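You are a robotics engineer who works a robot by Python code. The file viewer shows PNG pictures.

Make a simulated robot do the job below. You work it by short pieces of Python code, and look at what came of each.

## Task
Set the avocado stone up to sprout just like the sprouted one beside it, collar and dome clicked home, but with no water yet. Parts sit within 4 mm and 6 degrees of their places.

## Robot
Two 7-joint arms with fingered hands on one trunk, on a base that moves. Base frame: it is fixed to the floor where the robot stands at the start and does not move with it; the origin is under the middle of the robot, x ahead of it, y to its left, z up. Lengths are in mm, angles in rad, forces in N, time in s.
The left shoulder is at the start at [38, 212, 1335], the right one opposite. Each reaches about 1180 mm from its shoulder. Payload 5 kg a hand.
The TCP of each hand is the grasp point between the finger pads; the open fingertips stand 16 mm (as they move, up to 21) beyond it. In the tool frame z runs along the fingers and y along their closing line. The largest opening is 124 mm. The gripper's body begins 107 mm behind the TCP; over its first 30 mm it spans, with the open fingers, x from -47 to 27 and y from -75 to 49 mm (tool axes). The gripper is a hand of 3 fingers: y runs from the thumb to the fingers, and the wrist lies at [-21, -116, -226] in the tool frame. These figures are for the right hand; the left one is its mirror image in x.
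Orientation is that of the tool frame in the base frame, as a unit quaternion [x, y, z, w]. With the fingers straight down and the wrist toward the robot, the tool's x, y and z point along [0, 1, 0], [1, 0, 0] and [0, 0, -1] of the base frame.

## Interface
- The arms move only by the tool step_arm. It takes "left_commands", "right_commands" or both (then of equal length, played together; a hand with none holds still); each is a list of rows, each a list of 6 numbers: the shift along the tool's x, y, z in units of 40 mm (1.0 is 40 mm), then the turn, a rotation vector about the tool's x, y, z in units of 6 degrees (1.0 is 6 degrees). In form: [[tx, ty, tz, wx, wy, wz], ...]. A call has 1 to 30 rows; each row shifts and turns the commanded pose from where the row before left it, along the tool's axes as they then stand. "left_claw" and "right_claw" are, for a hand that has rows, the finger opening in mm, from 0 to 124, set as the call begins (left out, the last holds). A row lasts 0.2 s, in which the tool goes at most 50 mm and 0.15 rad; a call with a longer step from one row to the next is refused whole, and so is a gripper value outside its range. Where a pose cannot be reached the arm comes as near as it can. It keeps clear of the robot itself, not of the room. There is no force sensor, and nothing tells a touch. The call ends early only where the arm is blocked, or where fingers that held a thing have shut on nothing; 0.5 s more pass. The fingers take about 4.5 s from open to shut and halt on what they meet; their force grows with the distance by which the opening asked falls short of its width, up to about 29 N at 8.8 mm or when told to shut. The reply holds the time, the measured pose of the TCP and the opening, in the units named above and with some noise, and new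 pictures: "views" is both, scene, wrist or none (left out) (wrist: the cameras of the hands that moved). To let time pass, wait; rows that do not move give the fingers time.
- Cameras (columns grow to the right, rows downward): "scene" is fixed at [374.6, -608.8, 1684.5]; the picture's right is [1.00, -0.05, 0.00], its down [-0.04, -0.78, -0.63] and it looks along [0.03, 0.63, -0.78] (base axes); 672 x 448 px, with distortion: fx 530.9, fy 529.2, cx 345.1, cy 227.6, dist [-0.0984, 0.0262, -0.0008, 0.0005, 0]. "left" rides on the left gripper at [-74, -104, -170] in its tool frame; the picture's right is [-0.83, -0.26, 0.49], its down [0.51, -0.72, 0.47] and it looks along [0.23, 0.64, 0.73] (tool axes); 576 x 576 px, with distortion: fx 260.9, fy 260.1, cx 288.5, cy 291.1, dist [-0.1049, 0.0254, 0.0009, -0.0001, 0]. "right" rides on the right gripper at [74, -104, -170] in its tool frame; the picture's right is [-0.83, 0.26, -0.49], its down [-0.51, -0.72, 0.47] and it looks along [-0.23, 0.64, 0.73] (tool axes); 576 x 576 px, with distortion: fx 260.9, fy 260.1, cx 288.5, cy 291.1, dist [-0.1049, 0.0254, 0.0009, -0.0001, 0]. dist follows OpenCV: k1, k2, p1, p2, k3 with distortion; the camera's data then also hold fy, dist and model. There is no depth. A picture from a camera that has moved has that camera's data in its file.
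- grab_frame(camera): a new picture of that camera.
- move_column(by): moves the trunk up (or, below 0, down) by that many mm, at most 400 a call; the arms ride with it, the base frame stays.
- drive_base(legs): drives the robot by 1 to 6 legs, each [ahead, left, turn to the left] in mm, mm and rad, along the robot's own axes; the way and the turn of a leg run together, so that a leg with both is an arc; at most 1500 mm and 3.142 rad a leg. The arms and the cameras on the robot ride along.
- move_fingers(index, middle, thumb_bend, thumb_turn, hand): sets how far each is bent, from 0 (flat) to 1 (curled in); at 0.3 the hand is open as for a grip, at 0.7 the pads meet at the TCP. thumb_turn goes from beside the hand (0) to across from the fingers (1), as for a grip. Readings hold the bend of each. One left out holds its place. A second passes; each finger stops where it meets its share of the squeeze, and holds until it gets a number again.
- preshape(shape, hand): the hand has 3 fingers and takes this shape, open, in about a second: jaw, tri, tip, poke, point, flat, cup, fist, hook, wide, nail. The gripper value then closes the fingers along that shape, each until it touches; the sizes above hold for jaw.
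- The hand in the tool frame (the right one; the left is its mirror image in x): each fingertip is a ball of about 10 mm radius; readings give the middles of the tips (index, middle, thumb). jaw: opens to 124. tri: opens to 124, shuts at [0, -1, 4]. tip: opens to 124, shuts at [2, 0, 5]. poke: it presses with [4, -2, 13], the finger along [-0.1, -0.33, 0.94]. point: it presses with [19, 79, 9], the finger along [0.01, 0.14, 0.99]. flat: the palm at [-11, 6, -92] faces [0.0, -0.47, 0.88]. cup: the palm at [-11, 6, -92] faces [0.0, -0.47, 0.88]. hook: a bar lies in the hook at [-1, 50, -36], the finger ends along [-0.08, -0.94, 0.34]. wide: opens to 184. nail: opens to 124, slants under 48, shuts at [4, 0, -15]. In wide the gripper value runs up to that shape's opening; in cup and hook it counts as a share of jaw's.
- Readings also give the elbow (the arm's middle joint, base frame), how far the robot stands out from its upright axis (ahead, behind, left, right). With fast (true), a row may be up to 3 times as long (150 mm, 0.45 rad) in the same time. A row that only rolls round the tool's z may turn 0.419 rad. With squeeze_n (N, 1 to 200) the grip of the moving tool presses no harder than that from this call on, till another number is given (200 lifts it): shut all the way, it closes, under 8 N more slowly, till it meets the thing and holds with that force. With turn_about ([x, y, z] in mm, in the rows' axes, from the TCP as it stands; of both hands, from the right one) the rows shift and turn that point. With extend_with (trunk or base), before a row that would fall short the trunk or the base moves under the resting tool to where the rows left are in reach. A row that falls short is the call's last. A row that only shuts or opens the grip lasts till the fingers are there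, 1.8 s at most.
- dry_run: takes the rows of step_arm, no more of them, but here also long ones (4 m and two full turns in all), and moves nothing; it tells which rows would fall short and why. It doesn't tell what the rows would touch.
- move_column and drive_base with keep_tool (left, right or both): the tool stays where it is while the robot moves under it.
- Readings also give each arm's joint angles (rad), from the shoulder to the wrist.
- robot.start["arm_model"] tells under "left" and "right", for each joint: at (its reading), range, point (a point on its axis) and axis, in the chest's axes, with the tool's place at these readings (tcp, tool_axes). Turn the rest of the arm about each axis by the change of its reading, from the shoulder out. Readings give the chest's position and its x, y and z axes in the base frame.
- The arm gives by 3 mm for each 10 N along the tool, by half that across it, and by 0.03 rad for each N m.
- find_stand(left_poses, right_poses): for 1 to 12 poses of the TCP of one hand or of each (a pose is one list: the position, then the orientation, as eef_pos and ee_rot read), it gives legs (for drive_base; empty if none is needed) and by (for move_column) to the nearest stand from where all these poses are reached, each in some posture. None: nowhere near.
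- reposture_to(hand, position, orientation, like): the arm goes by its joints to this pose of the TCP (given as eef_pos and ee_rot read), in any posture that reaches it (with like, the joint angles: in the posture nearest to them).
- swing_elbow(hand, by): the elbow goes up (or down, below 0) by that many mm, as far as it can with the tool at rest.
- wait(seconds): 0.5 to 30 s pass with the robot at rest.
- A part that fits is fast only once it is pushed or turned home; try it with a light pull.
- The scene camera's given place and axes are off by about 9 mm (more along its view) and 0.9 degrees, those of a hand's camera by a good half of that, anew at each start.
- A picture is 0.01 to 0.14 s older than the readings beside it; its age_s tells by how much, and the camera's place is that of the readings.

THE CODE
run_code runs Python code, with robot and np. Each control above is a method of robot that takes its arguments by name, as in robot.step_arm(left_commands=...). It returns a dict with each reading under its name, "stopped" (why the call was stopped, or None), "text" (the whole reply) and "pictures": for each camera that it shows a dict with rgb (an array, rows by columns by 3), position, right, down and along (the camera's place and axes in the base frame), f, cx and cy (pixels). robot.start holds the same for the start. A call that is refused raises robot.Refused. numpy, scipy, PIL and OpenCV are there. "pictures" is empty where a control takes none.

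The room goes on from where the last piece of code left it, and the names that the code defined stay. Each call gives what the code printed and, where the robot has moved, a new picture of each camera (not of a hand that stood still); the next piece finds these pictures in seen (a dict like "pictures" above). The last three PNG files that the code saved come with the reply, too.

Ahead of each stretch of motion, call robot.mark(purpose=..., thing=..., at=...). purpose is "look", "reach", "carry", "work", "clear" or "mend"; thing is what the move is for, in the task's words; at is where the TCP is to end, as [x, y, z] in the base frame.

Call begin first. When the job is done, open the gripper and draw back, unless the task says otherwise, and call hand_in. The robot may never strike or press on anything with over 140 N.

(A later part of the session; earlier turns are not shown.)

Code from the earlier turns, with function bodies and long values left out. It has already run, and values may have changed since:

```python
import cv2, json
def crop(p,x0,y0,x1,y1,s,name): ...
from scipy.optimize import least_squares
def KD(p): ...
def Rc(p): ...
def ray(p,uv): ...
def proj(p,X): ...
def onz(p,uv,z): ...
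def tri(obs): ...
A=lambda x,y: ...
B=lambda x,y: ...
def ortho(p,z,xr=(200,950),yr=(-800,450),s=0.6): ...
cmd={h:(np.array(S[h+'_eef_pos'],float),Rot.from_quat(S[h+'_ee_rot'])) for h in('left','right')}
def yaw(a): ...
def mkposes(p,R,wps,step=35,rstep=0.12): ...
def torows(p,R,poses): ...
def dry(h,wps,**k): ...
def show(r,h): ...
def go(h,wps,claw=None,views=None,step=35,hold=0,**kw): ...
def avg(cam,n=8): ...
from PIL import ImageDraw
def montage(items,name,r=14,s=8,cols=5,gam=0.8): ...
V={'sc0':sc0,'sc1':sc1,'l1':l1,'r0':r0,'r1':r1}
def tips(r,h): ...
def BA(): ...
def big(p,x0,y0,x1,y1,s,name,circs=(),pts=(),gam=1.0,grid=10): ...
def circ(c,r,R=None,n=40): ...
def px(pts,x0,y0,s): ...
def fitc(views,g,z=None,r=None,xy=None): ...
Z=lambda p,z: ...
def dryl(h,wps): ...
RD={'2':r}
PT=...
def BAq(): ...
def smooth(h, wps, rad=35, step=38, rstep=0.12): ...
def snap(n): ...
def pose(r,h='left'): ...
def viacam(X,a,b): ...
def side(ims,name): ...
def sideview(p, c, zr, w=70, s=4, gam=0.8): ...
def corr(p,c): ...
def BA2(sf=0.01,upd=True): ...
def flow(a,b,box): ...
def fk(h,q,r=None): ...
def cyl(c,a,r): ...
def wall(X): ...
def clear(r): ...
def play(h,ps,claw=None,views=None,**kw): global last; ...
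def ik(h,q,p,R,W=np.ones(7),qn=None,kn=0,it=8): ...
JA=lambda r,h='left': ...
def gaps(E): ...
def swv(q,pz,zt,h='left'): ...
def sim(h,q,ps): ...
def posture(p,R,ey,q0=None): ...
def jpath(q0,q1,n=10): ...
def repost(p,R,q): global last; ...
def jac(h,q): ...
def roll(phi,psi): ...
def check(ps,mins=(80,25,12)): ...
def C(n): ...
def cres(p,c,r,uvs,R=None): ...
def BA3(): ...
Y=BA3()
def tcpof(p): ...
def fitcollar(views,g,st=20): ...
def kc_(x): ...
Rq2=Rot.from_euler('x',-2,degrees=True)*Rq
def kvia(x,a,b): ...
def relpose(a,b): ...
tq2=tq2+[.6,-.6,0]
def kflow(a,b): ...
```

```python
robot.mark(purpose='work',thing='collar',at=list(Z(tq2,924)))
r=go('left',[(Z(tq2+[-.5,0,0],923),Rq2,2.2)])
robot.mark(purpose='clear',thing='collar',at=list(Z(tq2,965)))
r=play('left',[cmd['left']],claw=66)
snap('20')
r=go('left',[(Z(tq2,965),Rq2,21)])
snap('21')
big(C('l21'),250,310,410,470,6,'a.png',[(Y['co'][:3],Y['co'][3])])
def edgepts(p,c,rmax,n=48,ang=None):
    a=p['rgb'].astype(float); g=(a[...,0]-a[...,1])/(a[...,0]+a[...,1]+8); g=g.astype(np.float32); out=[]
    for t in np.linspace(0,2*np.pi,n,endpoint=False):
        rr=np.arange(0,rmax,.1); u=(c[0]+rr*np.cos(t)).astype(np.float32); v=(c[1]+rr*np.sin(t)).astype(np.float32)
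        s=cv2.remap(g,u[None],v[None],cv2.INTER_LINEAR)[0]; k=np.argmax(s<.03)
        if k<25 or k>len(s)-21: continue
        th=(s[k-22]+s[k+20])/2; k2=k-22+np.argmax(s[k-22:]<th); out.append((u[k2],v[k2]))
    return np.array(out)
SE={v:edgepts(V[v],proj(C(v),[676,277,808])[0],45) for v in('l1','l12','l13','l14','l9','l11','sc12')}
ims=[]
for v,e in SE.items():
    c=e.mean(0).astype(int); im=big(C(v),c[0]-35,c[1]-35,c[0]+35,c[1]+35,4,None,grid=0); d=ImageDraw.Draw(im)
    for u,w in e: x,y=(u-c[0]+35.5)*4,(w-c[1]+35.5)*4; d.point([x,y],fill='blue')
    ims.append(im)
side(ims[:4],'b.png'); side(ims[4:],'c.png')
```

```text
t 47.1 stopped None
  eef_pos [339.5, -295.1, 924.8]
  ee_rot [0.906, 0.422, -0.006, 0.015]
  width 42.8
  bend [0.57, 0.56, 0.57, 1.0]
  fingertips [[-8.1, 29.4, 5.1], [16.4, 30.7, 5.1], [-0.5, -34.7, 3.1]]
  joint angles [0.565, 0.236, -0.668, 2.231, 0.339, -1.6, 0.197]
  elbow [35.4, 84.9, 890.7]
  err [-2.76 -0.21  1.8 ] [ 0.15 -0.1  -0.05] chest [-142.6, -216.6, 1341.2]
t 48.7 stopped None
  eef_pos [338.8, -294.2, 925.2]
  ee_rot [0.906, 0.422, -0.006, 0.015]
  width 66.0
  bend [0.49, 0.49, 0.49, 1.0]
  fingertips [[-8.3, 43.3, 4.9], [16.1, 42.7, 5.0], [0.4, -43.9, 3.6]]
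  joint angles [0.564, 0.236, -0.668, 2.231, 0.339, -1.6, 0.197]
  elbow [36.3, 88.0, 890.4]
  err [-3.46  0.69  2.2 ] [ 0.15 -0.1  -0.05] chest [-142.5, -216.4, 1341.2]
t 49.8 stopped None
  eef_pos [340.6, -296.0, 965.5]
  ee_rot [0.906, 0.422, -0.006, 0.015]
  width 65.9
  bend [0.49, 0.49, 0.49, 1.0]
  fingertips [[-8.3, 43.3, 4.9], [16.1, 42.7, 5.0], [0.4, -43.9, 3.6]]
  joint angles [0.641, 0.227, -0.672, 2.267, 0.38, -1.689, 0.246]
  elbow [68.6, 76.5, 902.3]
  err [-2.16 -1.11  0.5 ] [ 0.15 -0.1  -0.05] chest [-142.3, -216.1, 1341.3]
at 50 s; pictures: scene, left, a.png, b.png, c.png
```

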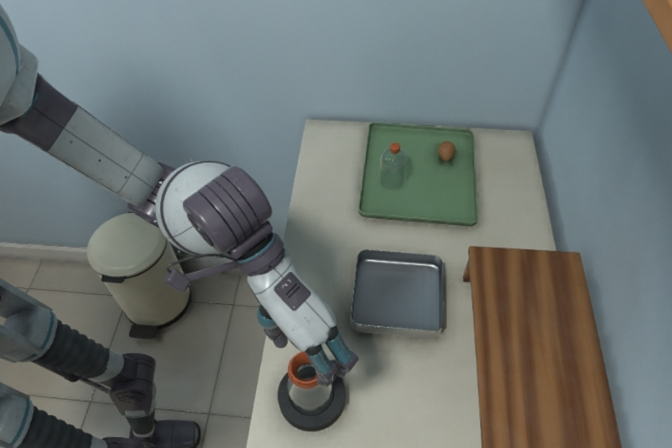

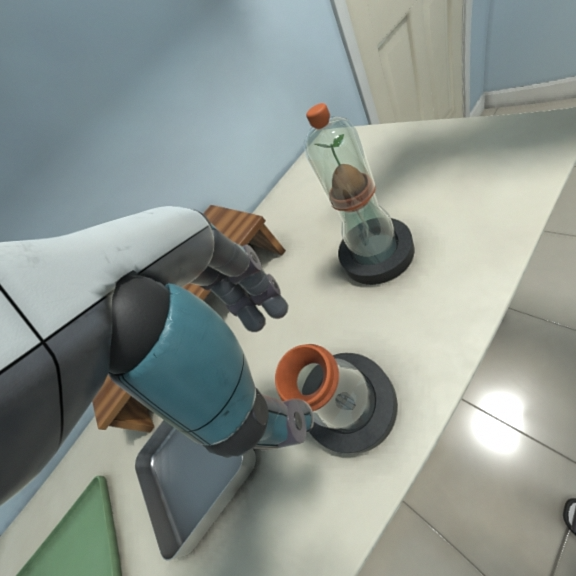

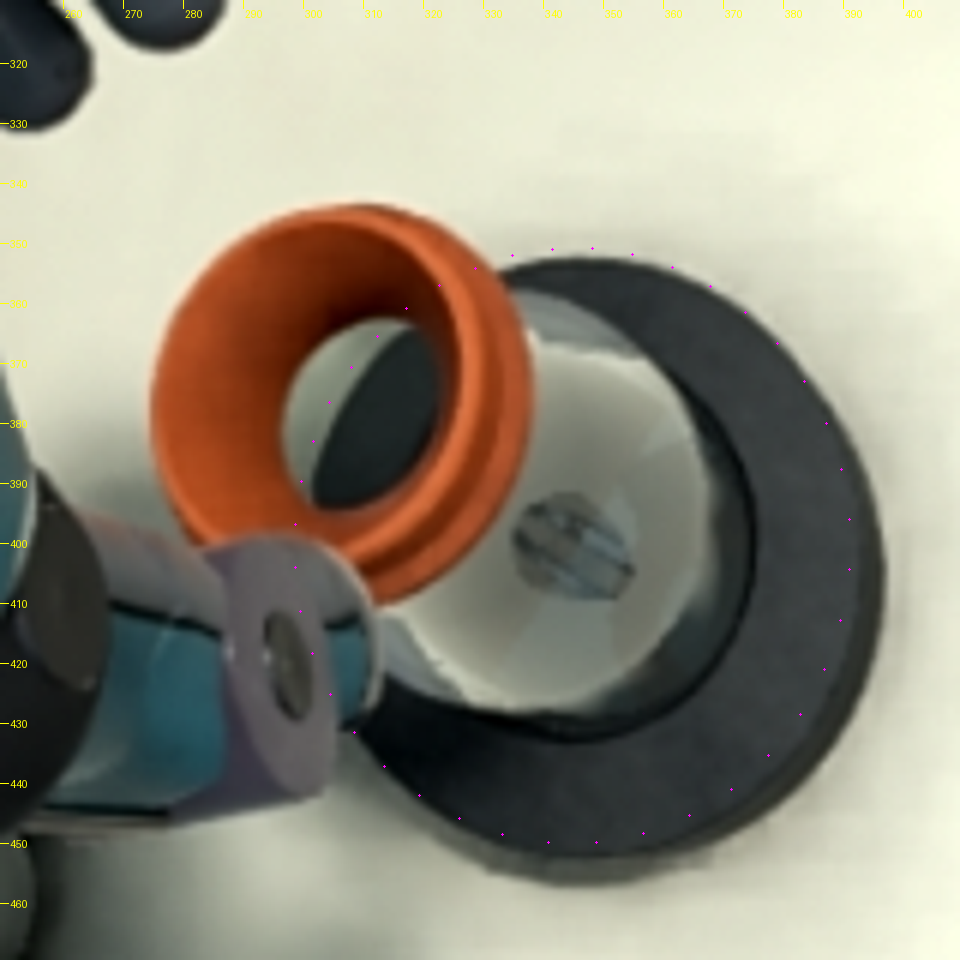

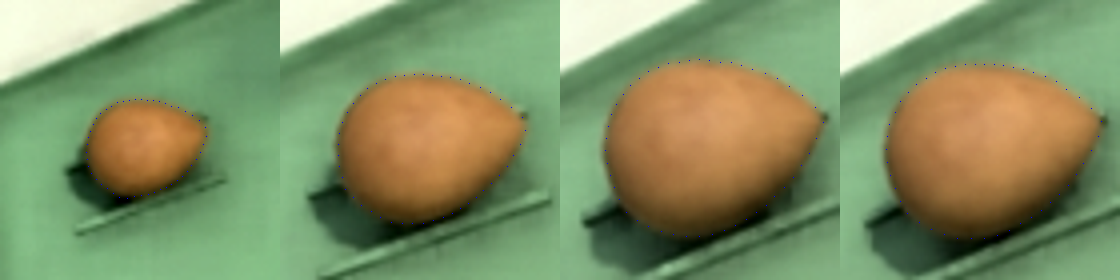

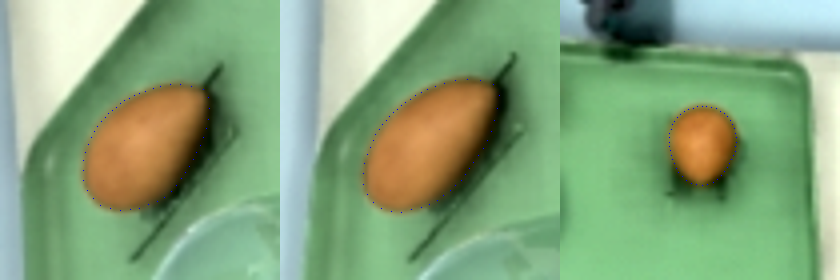

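```python
DIRS=np.stack([np.cos(np.linspace(0,2*np.pi,48,endpoint=False)),np.sin(np.linspace(0,2*np.pi,48,endpoint=False))])
def prof(sh):
    r,b,L,pw,qw_=sh; t=np.linspace(0,1,22); s=np.sin(t*np.pi/2)
    return np.r_[-b*s[::-1],L*s[1:]],np.r_[r*np.cos(t*np.pi/2)[::-1],(r*np.maximum(1-s**pw,0)**qw_)[1:]]
def stonepts(c,ax,sh,n=48):
    h,rr=prof(sh); ax=np.array(ax)/np.linalg.norm(ax); e1=np.cross(ax,[1,0,0]); e1/=np.linalg.norm(e1); e2=np.cross(ax,e1); t=np.linspace(0,2*np.pi,n,endpoint=False)
    ring=np.outer(np.cos(t),e1)+np.outer(np.sin(t),e2); return (np.array(c)+h[:,None,None]*ax+rr[:,None,None]*ring[None]).reshape(-1,3)
def azel(a,e): a,e=np.radians([a,e]); return np.array([np.cos(e)*np.cos(a),np.cos(e)*np.sin(a),np.sin(e)])
SE={v:edgepts(V[v],proj(C(v),[676,277,808])[0],45,n=120) for v in SE}; vs=list(SE); CV={v:C(v) for v in vs}
def f(x):
    P=stonepts(x[:3],azel(*x[3:5]),x[5:10]); res=[x[10:]/1.0*.5]
    for i,v in enumerate(vs): res.append((((proj(CV[v],P)+x[10+2*i:12+2*i])@DIRS).max(0)-(SE[v]@DIRS).max(0)))
    return np.concatenate(res)
s=least_squares(f,np.r_[676,279,808,-98,0,20,19,34,2,.7,np.zeros(2*len(vs))],loss='soft_l1',f_scale=.4); ST=s.x; SH=ST[5:10]
print(ST,np.sqrt(np.mean(s.fun**2)),np.sqrt(np.diag(np.linalg.inv(s.jac.T@s.jac)))[:10]*.4)
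print(np.array(prof(SH)).T[21::2])
k21={'top':px([(150,410),(165,335),(215,260),(280,215),(340,205),(410,228),(460,290),(478,370),(465,455),(425,522),(370,565),(165,495)],250,310,6),
'fl':px([(380,202),(450,230),(505,285),(534,370),(522,460),(480,540),(420,592)],250,310,6),'hole':px([(385,316),(330,335),(295,380),(281,430),(292,485)],250,310,6),'ti':px([(410,255),(445,305),(458,370),(440,440),(405,500)],250,310,6)}
K21=fitcollar([(C('l21'),k21,1)],[343,-288,921]); print(K21)
```

```text
code48:5: RuntimeWarning: divide by zero encountered in power
  return np.r_[-b*s[::-1],L*s[1:]],np.r_[r*np.cos(t*np.pi/2)[::-1],(r*np.maximum(1-s**pw,0)**qw_)[1:]]
code48:8: RuntimeWarning: invalid value encountered in multiply
  ring=np.outer(np.cos(t),e1)+np.outer(np.sin(t),e2); return (np.array(c)+h[:,None,None]*ax+rr[:,None,None]*ring[None]).reshape(-1,3)
code2:13: RuntimeWarning: invalid value encountered in matmul
  X=np.atleast_2d(np.array(X,float)); c=(X-p['position'])@Rc(p).T
[ 676.73  280.38  805.87 -100.83  -12.89   20.46   20.24   31.26    1.77    0.71   -0.41   -0.12   -0.8    -0.73    0.07    0.01   -1.16    1.24
    0.77    1.46    1.78   -0.03    0.12   -0.02] 0.22074413806899934 [0.88 0.68 0.88 0.71 0.71 0.12 0.48 0.46 0.1  0.03]
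[[-0.   20.46]
 [ 4.66 19.96]
 [ 9.21 18.76]
 [13.56 17.03]
 [17.61 14.87]
 [21.26 12.41]
 [24.44  9.77]
 [27.07  7.09]
 [29.1   4.51]
 [30.48  2.22]
 [31.17  0.47]]
(array([ 338.15, -289.24,  925.06,   -1.27,    0.65]), 0.31, array([0.44, 0.13, 0.86, 0.47, 0.44]))
at 50 s; pictures: none, as the robot has not moved
```

```python
sa=azel(*ST[3:5]); sg=ST[:3]+sa*9
robot.mark(purpose='reach',thing='avocado stone',at=list(sg))
r=robot.preshape(shape='tip',hand='left'); last=r; show(r,'left')
snap('22')
big(C('l22'),100,180,420,500,3,'a.png',[],tips(r,'left'),grid=50); big(C('r22'),130,30,290,240,5,'b.png',[],tips(r,'left'),grid=50)
```

```text
t 50.7 stopped None
  eef_pos [340.5, -296.4, 965.9]
  ee_rot [0.906, 0.422, -0.006, 0.015]
  width 121.3
  bend [0.3, 0.92, 0.21, 0.98]
  fingertips [[0.8, 70.8, 3.4], [13.2, -4.4, -53.7], [0.2, -73.0, 2.1]]
  joint angles [0.641, 0.227, -0.672, 2.267, 0.38, -1.689, 0.246]
  elbow [68.6, 76.5, 902.3]
  err [-2.26 -1.51  0.9 ] [ 0.15 -0.1  -0.05] chest [-142.6, -216.5, 1341.3]
at 51 s; pictures: scene, left, a.png, b.png
```

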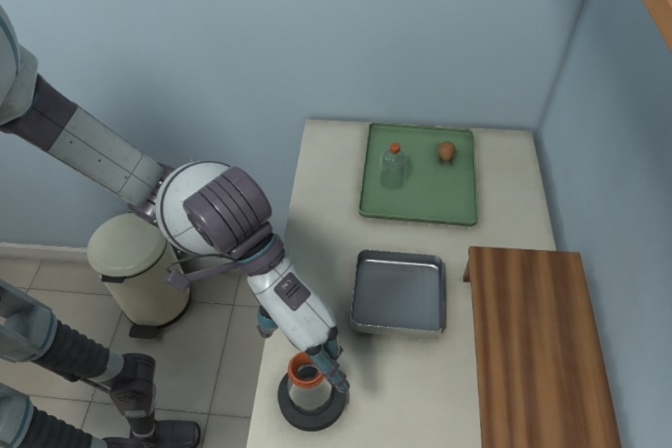

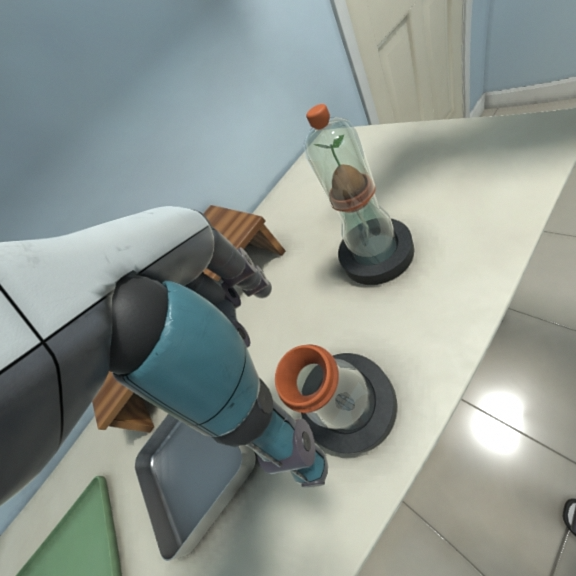

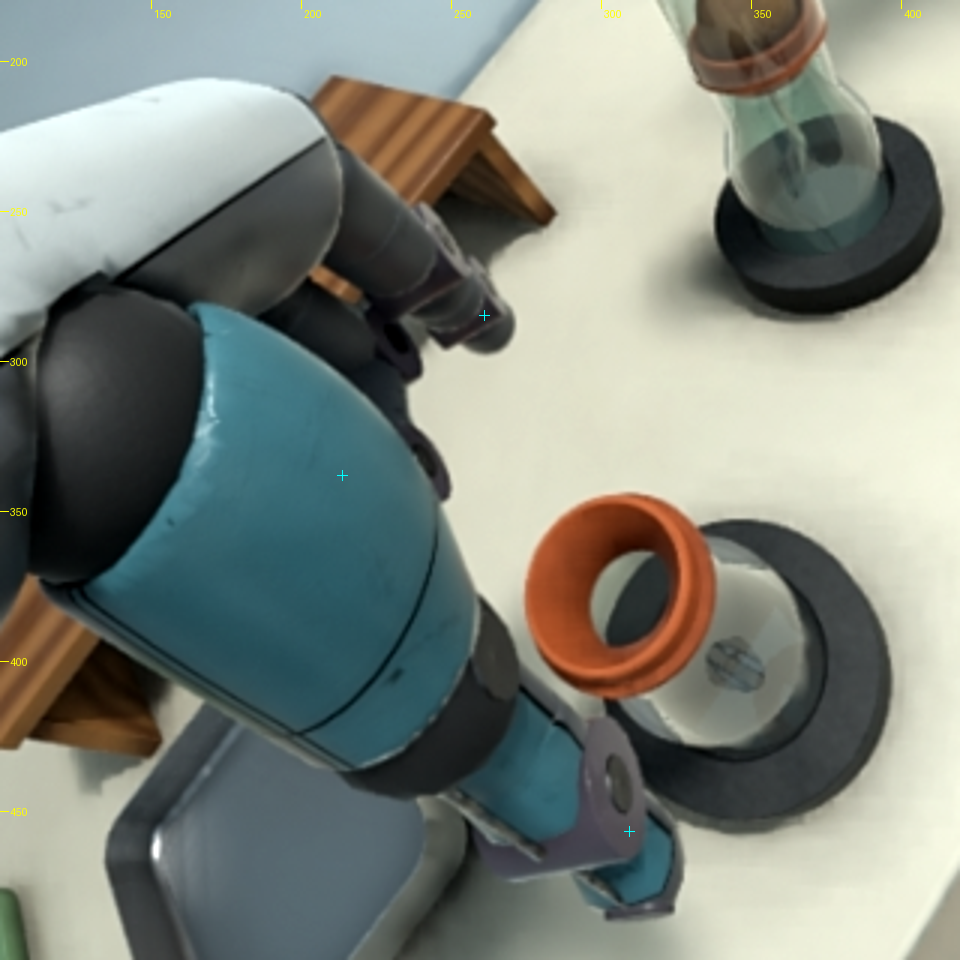

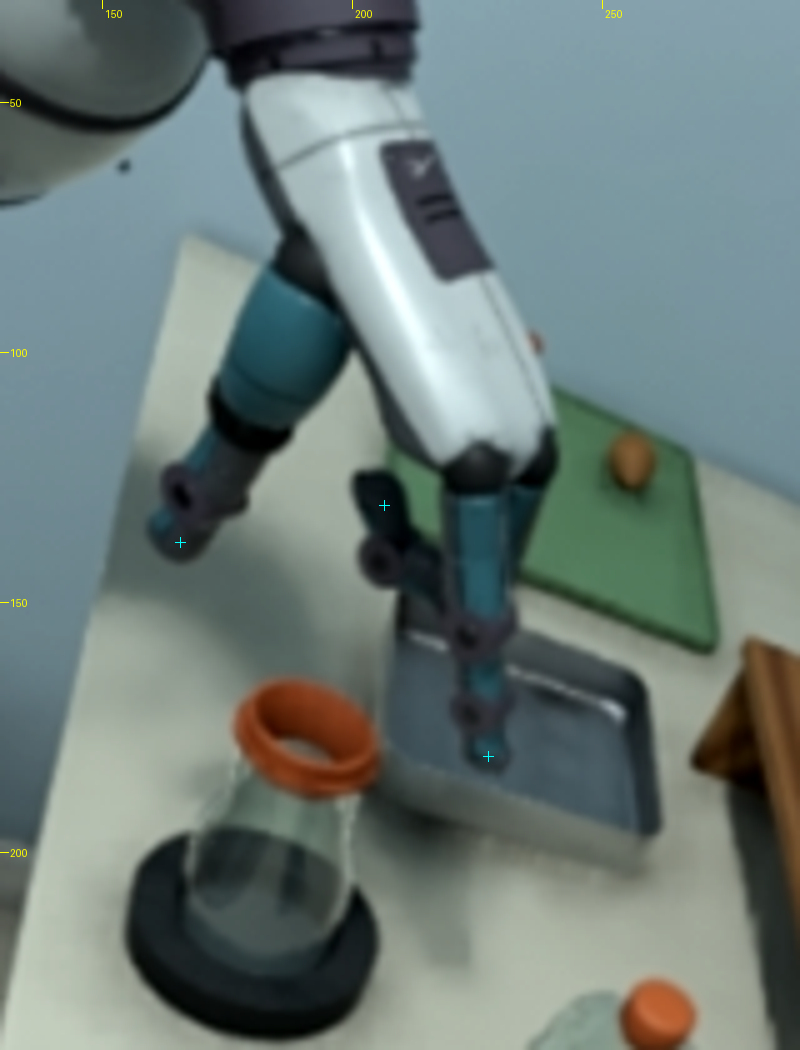

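```python
HS=np.array([[0,-40,3,11],[0,-45,-18,16],[0,-52,-48,19],[0,-45,-80,22],[5,-30,-110,30],[10,-55,-145,36],[15,-80,-182,38],[21,-116,-226,56],[-74,-104,-170,22],[-37,-90,-175,10],[0,40,4,11],[0,55,-30,15],[8,35,-75,30]],float)
def domegap(ps,c=(540,209),top=896,rr=31):
    g=[]
    for p,R in ps:
        X=p+R.apply(HS[:,:3]); g.append((np.hypot(np.maximum(np.hypot(X[:,0]-c[0],X[:,1]-c[1])-rr,0),np.maximum(X[:,2]-top,0))-HS[:,3]).min())
    return np.array(g)
cmd['left']=(cmd['left'][0]+[-1.5,-.5,.5],cmd['left'][1])
Rs=roll(50,ST[3]+90); ts=sg-Rs.apply([-.5,-1.5,4.2]); hs=ts-Rs.apply([0,0,42])
ps=check(smooth('left',[([655,190,950],roll(48,-12)),(hs,Rs)],rad=35)); print(domegap(ps+[(ts,Rs)]),ts,hs)
assert domegap(ps+[(ts,Rs)]).min()>12
r=play('left',ps,claw=56); clear(r)
snap('23'); print(tcpof(C('l23'))[0])
def outline(im,p,P,x0,y0,s,col='cyan'):
    uv=proj(p,P).astype(np.float32); H=cv2.convexHull(uv)[:,0]; d=ImageDraw.Draw(im)
    for u,v in H: x,y=(u-x0+.5)*s,(v-y0+.5)*s; d.ellipse([x-1,y-1,x+1,y+1],fill=col)
    return im
outline(big(C('l23'),230,290,370,440,7,None,[],tips(r,'left')),C('l23'),stonepts(ST[:3],sa,SH),230,290,7).save('a.png')
```

```text
21 rows; gaps [128.87 172.97 256.23] q [ 0.82  0.62 -0.61  1.44 -0.17 -1.12  0.12] q4max 2.26 elbow [ 109.78  253.27 1004.32]
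[476.08 450.99 417.65 383.5  348.97 314.64 280.56 246.81 213.53 180.94 149.39 119.55  92.65  70.93  57.48  53.51  47.77  32.36  19.01  20.3   22.
   5.16] [676.01 268.63 806.95] [669.96 237.03 833.94]
Traceback (most recent call last):
  File "code50", line 11, in <module>
    assert domegap(ps+[(ts,Rs)]).min()>12
           ^^^^^^^^^^^^^^^^^^^^^^^^^^^^^^
AssertionError
at 51 s; pictures: none, as the robot has not moved
```

```python
def domegap(ps,c=(540,209),full=False):
    g=[]
    for p,R in ps:
        X=p+R.apply(HS[:,:3]); rho=np.hypot(X[:,0]-c[0],X[:,1]-c[1]); m=np.maximum
        d=np.minimum(np.hypot(m(rho-8,0),m(X[:,2]-859,0))-23,np.hypot(m(rho-11,0),m(X[:,2]-897,0)))-HS[:,3]; g.append(d if full else d.min())
    return np.array(g)
for ph in(45,50,55,60): R_=roll(ph,-10.8); print(ph,domegap([(sg-R_.apply([-.5,-1.5,4.2]),R_)],full=True))
ims=[]
for v,k,box,s in(('sc12','12',(320,0,460,150),4.5),('r22','22',(110,0,260,200),3.4)):
    im=big(C(v),*box,s,None); d=ImageDraw.Draw(im); p,R=pose(RD[k])
    for h in HS:
        X=p+R.apply(h[:3]); u,w=proj(C(v),X)[0]; rr=h[3]*V[v]['f']/((X-C(v)['position'])@C(v)['along'])*s; x,y=(u-box[0]+.5)*s,(w-box[1]+.5)*s; d.ellipse([x-rr,y-rr,x+rr,y+rr],outline='red')
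    ims.append(im)
side(ims,'a.png')
```

```text
45 [[ 77.46  58.47  36.61  29.41  36.95  24.55  27.7   42.46  38.65  46.61 142.34 142.33 100.86]]
50 [[ 77.39  57.57  34.84  27.71  34.42  20.3   26.15  40.37  42.52  46.37 142.32 141.65  99.62]]
55 [[ 77.32  56.75  33.3   26.56  32.79  17.25  27.35  40.73  46.61  48.   142.3  141.05  98.72]]
60 [[ 77.25  56.04  32.    25.74  32.15  15.6   26.58  43.41  49.32  51.41 142.28 140.54  98.05]]
at 51 s; pictures: a.png
```

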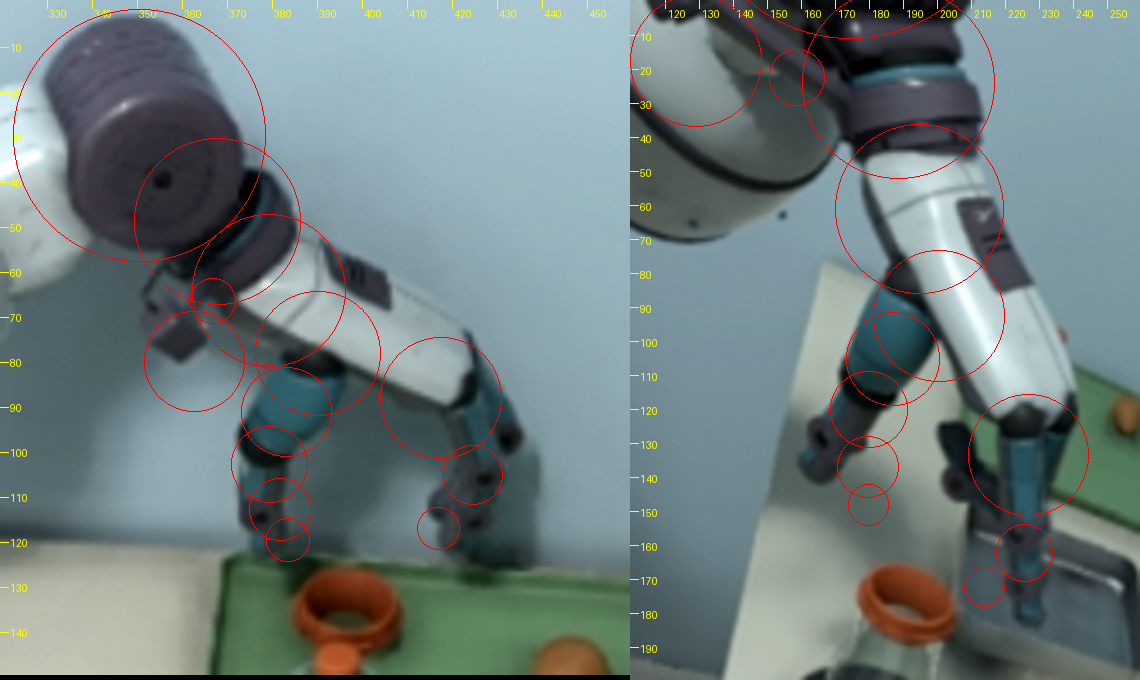

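```python
print(domegap(ps+[(ts,Rs)]).min()); assert domegap(ps+[(ts,Rs)]).min()>15
r=play('left',ps,claw=56); clear(r)
snap('23'); print(tcpof(C('l23'))[0])
def outline(im,p,P,x0,y0,s,col='cyan'):
    uv=proj(p,P).astype(np.float32); H=cv2.convexHull(uv)[:,0]; d=ImageDraw.Draw(im)
    for u,v in H: x,y=(u-x0+.5)*s,(v-y0+.5)*s; d.ellipse([x-1,y-1,x+1,y+1],fill=col)
    return im
outline(big(C('l23'),230,290,370,440,7,None,[],tips(r,'left')),C('l23'),stonepts(ST[:3],sa,SH),230,290,7).save('a.png')
```

```text
20.247945677193982
t 55.6 stopped None
  eef_pos [671.6, 239.8, 836.3]
  ee_rot [0.698, 0.577, 0.327, -0.269]
  width 54.9
  bend [0.52, 0.93, 0.53, 1.0]
  fingertips [[0.1, 37.4, 5.9], [12.7, -3.8, -57.5], [1.0, -39.3, 3.9]]
  joint angles [0.82, 0.621, -0.613, 1.438, -0.162, -1.117, 0.12]
  elbow [111.0, 257.2, 1005.6]
  err [1.64 2.77 2.36] [ 0.1  -0.13 -0.06] chest [-142.5, -216.5, 1341.1]
wall gap elbow 141.95795294943676 forearm 171.09931438357074 wrist 254.4554610454539
[672.2  241.21 836.2 ]
at 56 s; pictures: scene, left, a.png
```

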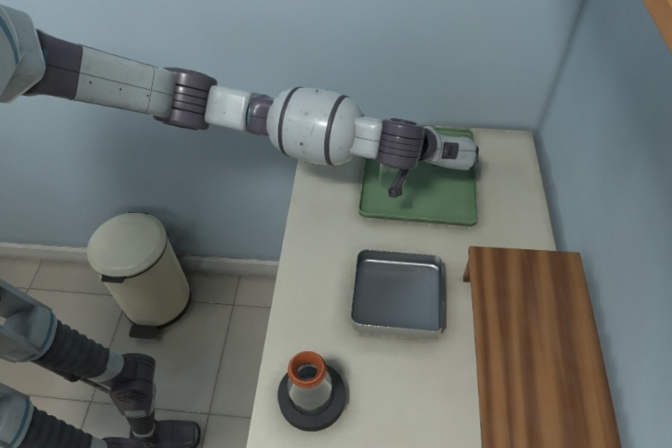

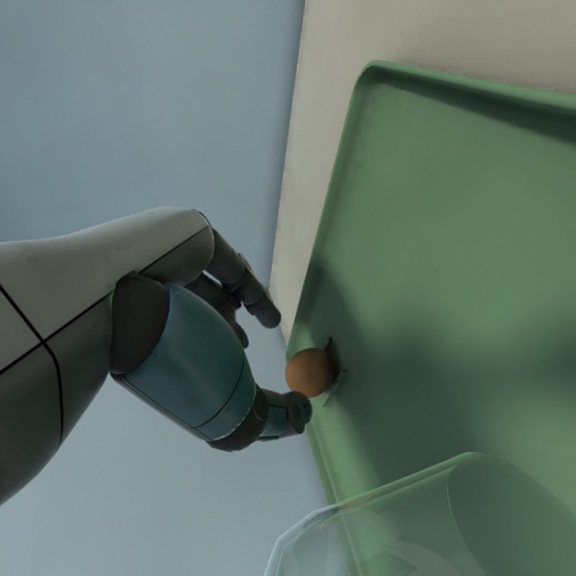

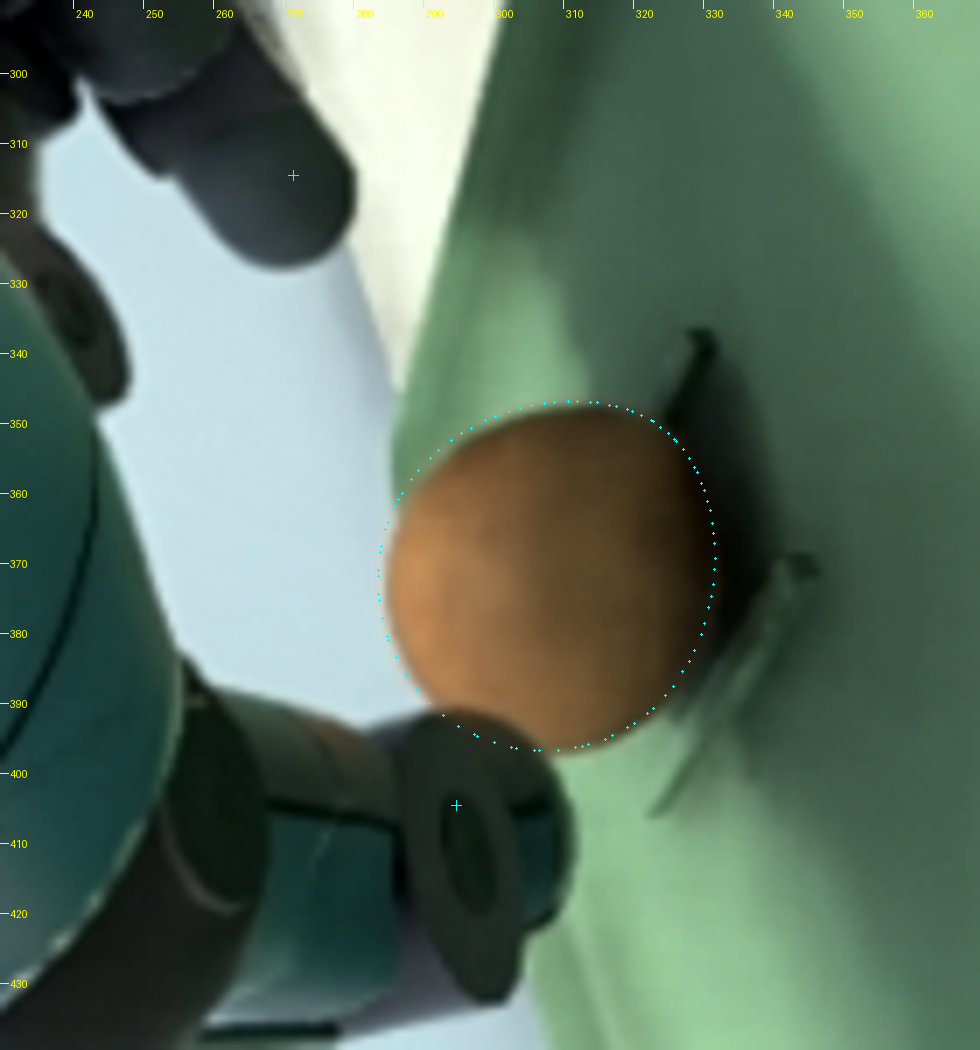

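```python
cmd['left']=(cmd['left'][0]+[1.8,3.2,1.8],cmd['left'][1])
sg=ST[:3]+sa*9+[-.3,.2,-.6]; ts=sg-Rs.apply([.5,-1.5,4.5])
r=play('left',smooth('left',[(ts,Rs)],step=18),claw=52)
snap('24'); p,R=tcpof(C('l24')); print(p,'grip point in tool',R.inv().apply(sg-p))
outline(big(C('l24'),230,290,370,440,7,None,[],tips(r,'left'),gam=.7),C('l24'),stonepts(ST[:3],sa,SH),230,290,7).save('a.png')
side([big(C('sc24'),275,340,345,410,8.5,None,[],gam=.8),big(C('r24'),160,150,220,210,10,None,[],gam=.8)],'b.png')
```

```text
t 56.9 stopped None
  eef_pos [675.6, 266.0, 808.5]
  ee_rot [0.698, 0.577, 0.326, -0.27]
  width 53.2
  bend [0.53, 0.93, 0.52, 1.0]
  fingertips [[-1.1, 36.2, 5.2], [13.6, -3.2, -55.6], [0.2, -37.6, 2.6]]
  joint angles [0.812, 0.623, -0.607, 1.36, -0.171, -1.033, 0.138]
  elbow [110.5, 257.4, 1004.3]
  err [ 0.05 -1.98  2.73] [0.11 0.02 0.01] chest [-142.5, -216.4, 1341.1]
[675.4  266.8  806.57] grip point in tool [ 0.64 -1.57  5.93]
at 57 s; pictures: scene, left, a.png, b.png
```

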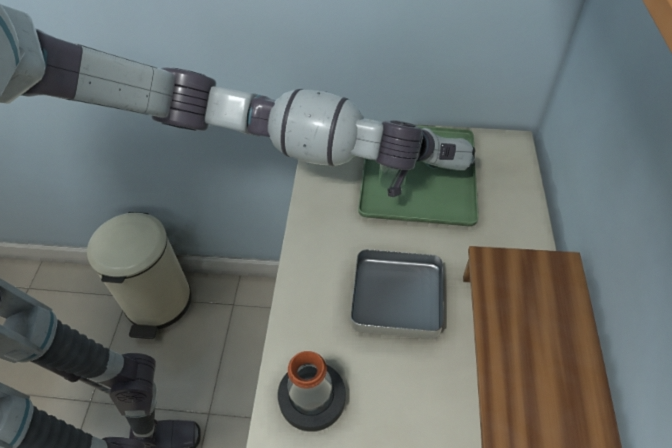

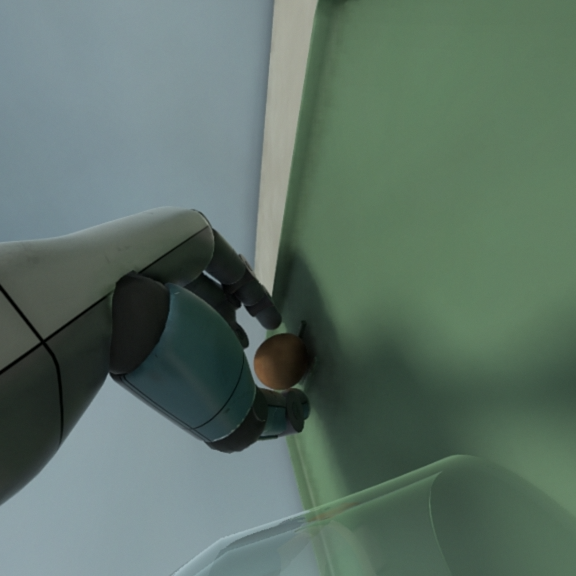

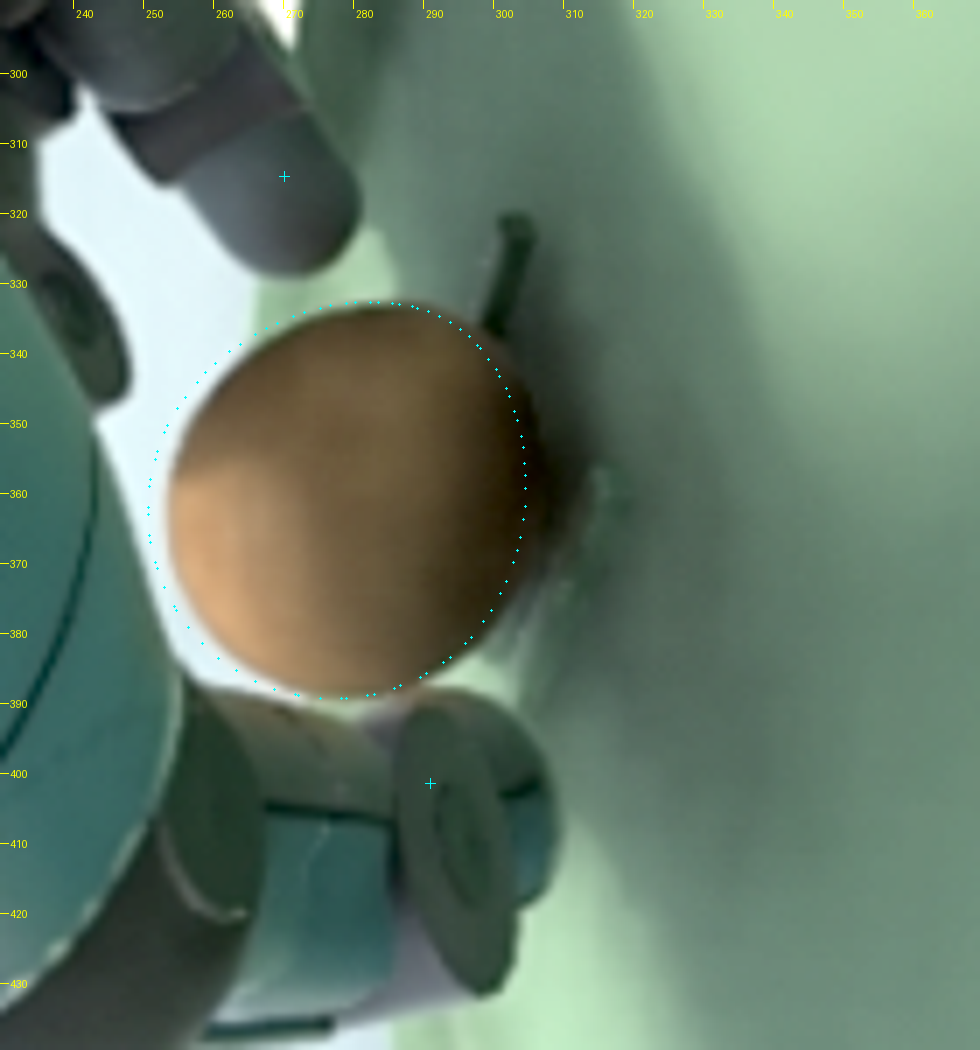

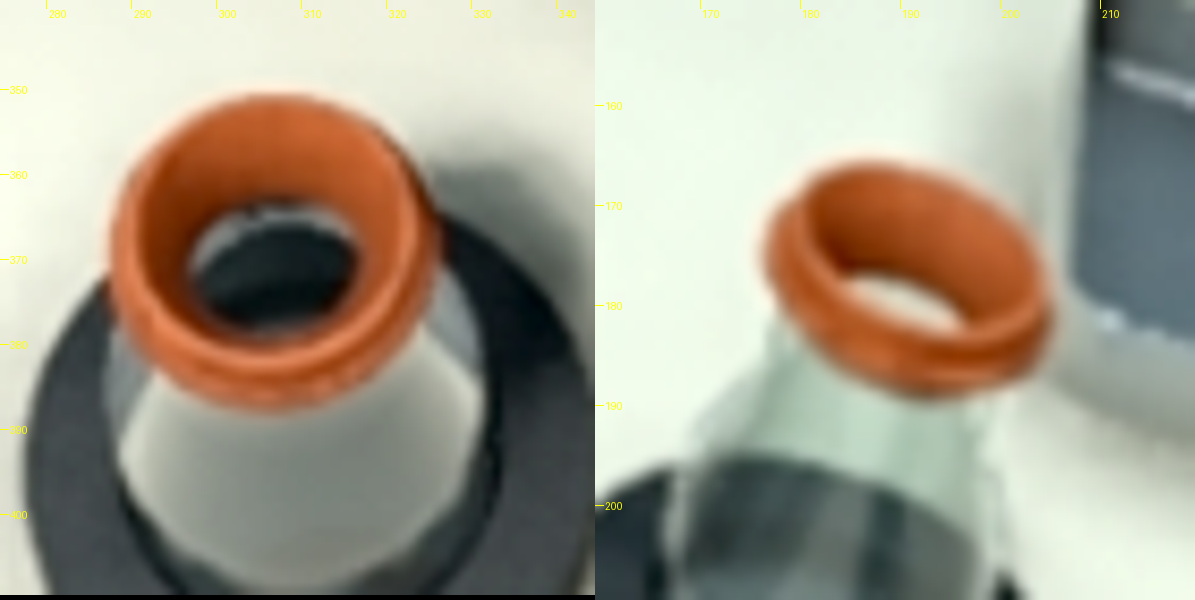

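```python
ts=ts+Rs.apply([0,0,2.4])
r=play('left',[(ts,Rs)],claw=46)
V['l25']=avg('left'); RD['25']=r; print('stone shift',flow('l24','l25',(252,333,300,386)))
r=play('left',[(ts,Rs)],claw=0,squeeze_n=9)
snap('26'); p,R=tcpof(C('l26')); print(p,'grip point in tool',R.inv().apply(sg-p)); print('stone shift',flow('l25','l26',(252,333,300,380)))
side([outline(big(C(v),235,300,335,425,6,None,[],gam=.6),C(v),stonepts(ST[:3],sa,SH),235,300,6) for v in('l25','l26')],'a.png')
```

```text
t 57.6 stopped None
  eef_pos [675.3, 267.7, 806.7]
  ee_rot [0.698, 0.577, 0.326, -0.27]
  width 47.7
  bend [0.55, 0.93, 0.54, 1.0]
  fingertips [[0.6, 32.3, 5.3], [13.3, -4.4, -56.9], [0.1, -33.9, 3.1]]
  joint angles [0.812, 0.625, -0.607, 1.356, -0.173, -1.028, 0.138]
  elbow [107.5, 253.8, 1004.9]
  err [-0.59 -2.08  2.47] [0.11 0.02 0.01] chest [-142.4, -216.4, 1341.1]
stone shift [-0.99 -1.34  0.97]
t 59.4 stopped None
  eef_pos [675.4, 267.5, 807.0]
  ee_rot [0.698, 0.577, 0.327, -0.269]
  width 31.4
  bend [0.6, 0.97, 0.59, 1.0]
  fingertips [[-1.4, 24.4, 5.0], [13.0, -5.4, -63.7], [-0.2, -26.8, 3.4]]
  joint angles [0.812, 0.623, -0.607, 1.356, -0.173, -1.03, 0.138]
  elbow [107.5, 253.8, 1004.9]
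  err [-0.49 -2.28  2.77] [ 0.1  -0.13 -0.06] chest [-142.5, -216.5, 1341.1]
[676.57 268.41 806.  ] grip point in tool [-0.08 -2.42  4.17]
stone shift [ 1.94 -0.03  0.93]
at 59 s; pictures: scene, left, a.png
```

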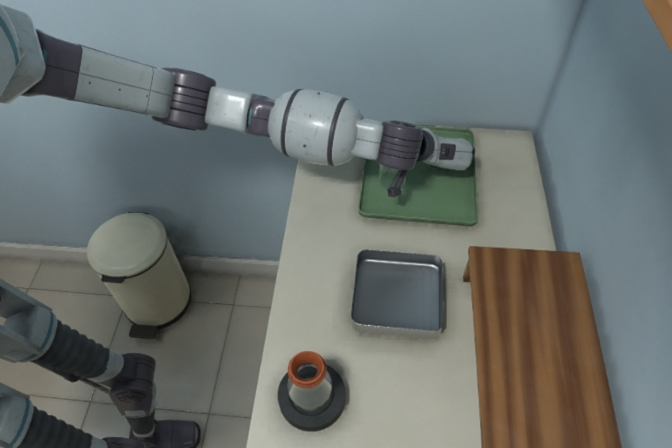

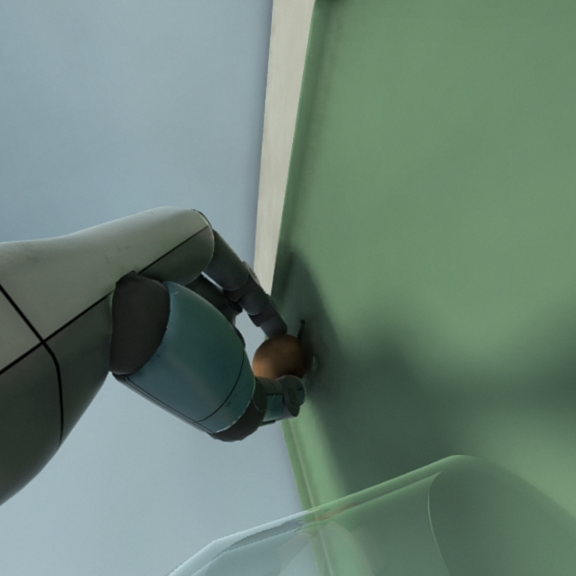

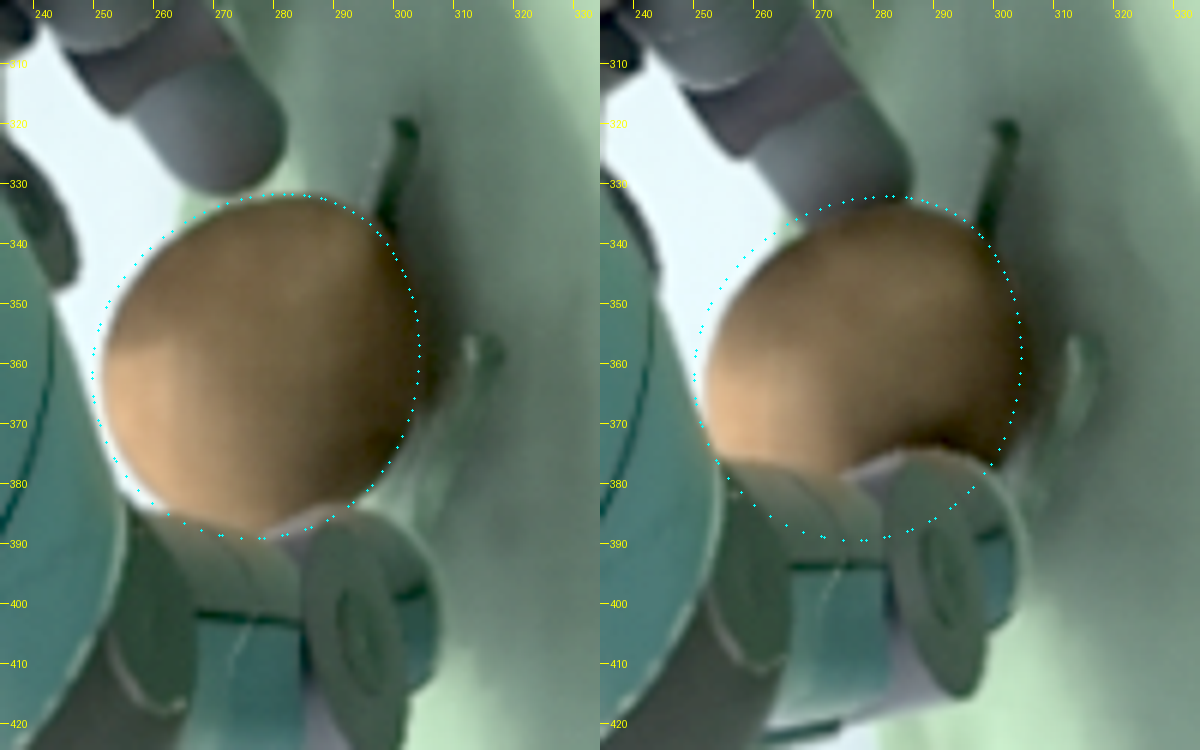

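```python
s24={'top':px([(160,150),(215,105),(280,93),(345,115),(400,165)],275,340,8.5),'fl':px([(110,250),(125,325),(175,388),(265,415),(350,392),(415,325),(441,245),(135,165)],275,340,8.5)}
K=fitcollar([(C('l21'),k21,.5),(C('sc24'),s24,1)],[343,-288,921],st=.05); print(K)
Rt=roll(50-90+ST[4],-40); print('axis at placing',Rt.apply(Rs.inv().apply(sa)))
gp=np.array([-.7,-1.3,4.6]); tt=Z(K[0],0)-Rt.apply(gp)
robot.mark(purpose='carry',thing='avocado stone',at=list(tt+[0,0,932]))
ps=check(smooth('left',[(ts+[0,-20,85],Rs),([640,150,960],roll(35,-14)),(tt+[15,40,985],roll(-50,-39)),(tt+[0,0,967],Rt)],rad=25)); print(domegap(ps).min()); assert domegap(ps).min()>15 and len(ps)<=30
r=play('left',ps); clear(r)
snap('27'); p,R=tcpof(C('l27')); print(p)
ax=R.apply(Rs.inv().apply(sa)); c=p+R.apply(gp)-9*ax; print(c,ax)
P=stonepts(c,ax,SH)
outline(big(C('l27'),220,290,360,430,7,None,kc_(K[0])[:2],gam=.7),C('l27'),P,220,290,7).save('a.png')
side([outline(big(C('sc27'),270,325,340,400,8,None,[],gam=.8),C('sc27'),P,270,325,8),outline(big(C('r27'),165,130,225,195,10,None,[],gam=.8),C('r27'),P,165,130,10)],'b.png')
```

```text
(array([ 342.06, -289.82,  917.97,   -0.  ,   -0.  ]), 0.41, array([0.19, 0.17, 0.4 , 0.02, 0.02]))
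axis at placing [0. 0. 1.]
22 rows; gaps [122.79 155.89 226.32] q [ 0.49  0.16 -0.25  1.99  1.18 -1.53  0.26] q4max 2.01 elbow [ 11.8   63.65 879.87]
28.20690494577144
t 64.3 stopped None
  eef_pos [341.9, -292.4, 968.1]
  ee_rot [0.813, 0.378, -0.401, 0.186]
  width 31.0
  bend [0.6, 1.0, 0.59, 1.0]
  fingertips [[-1.4, 24.4, 5.0], [12.7, -3.2, -71.2], [-1.1, -27.2, 2.8]]
  joint angles [0.506, 0.222, -0.311, 1.997, 1.203, -1.466, 0.291]
  elbow [17.6, 88.9, 885.4]
  err [-3.78 -4.88 -1.12] [ 0.34 -0.23 -0.15] chest [-142.5, -216.9, 1341.2]
wall gap elbow 319.8525282876605 forearm 366.81816453420134 wrist 449.22649416781167
[ 341.37 -291.94  970.18]
[ 337.78 -294.16  958.93] [-0.   -0.01  1.  ]
at 64 s; pictures: scene, left, a.png, b.png
```

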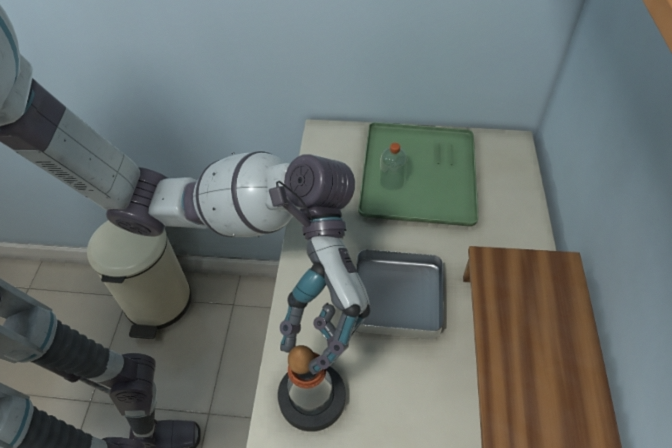

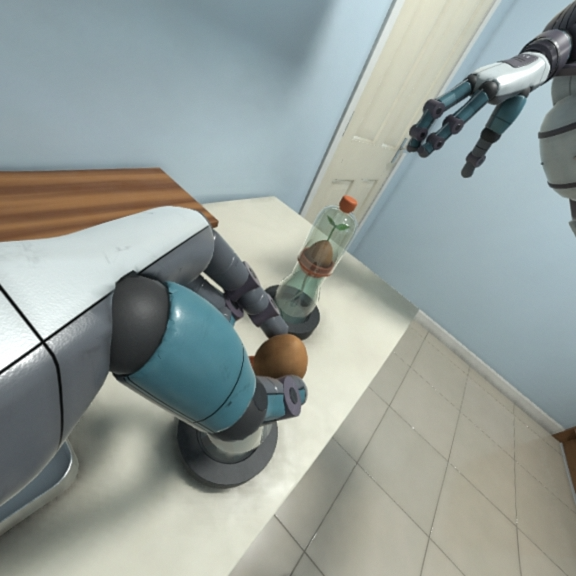

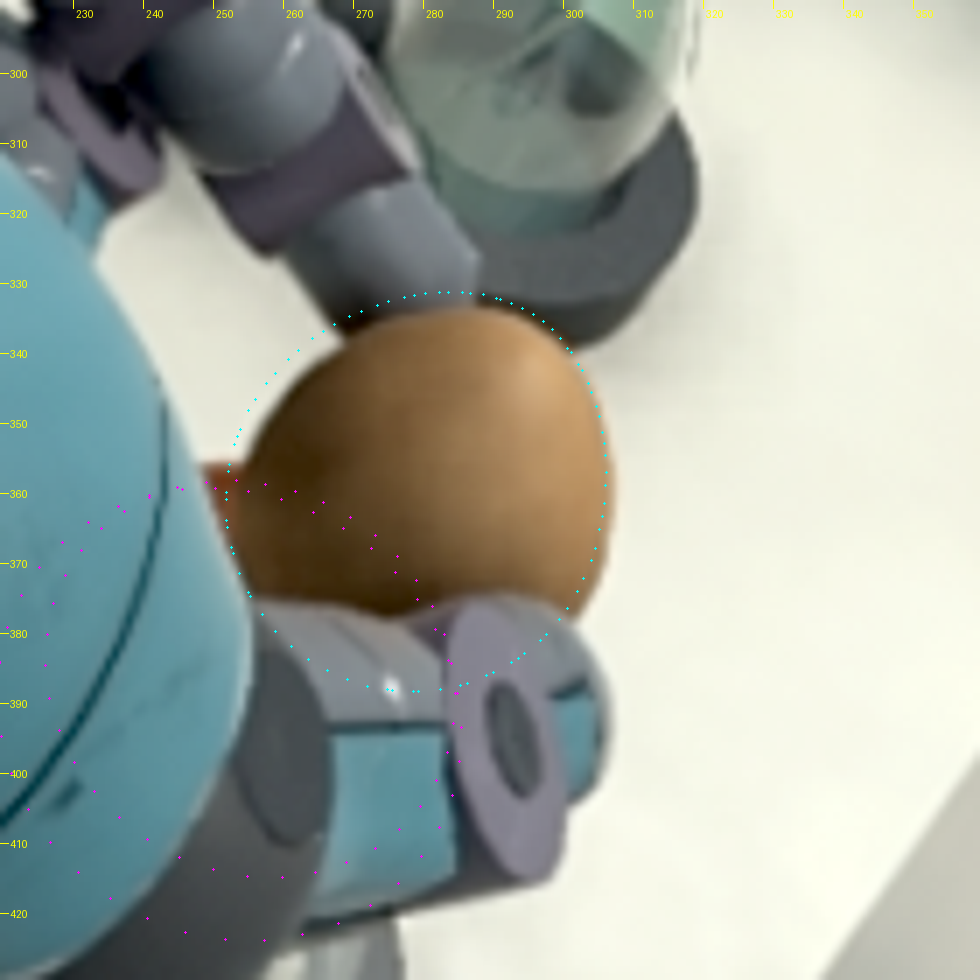

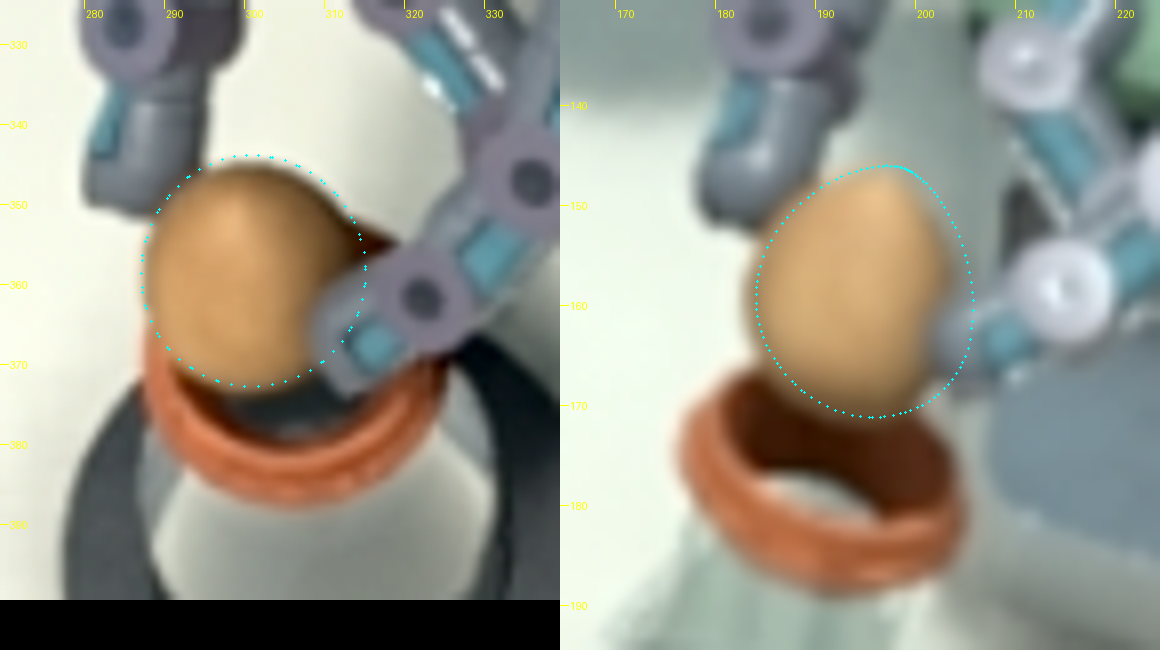

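```python
it=[(n+' r',V['r27'],proj(C('r27'),PT[n])[0]) for n in('sBL','sFL','tFL','tBL','tfi','mk')]+[(n+' l',V['l27'],proj(C('l27'),PT[n])[0]) for n in('sFR','mk')]+[(n+' l21',V['l21'],proj(C('l21'),PT[n])[0]) for n in('sFR','mk')]
montage(it,'a.png')
big(C('l27'),170,405,290,500,9,'b.png',[(Y['co'][:3],Y['co'][3])],gam=.6)
big(C('r27'),148,185,255,330,8,'c.png',[(Y[k][:3],Y[k][3]) for k in('co','mc')],gam=.5)
```

```text
at 64 s; pictures: a.png, b.png, c.png
```

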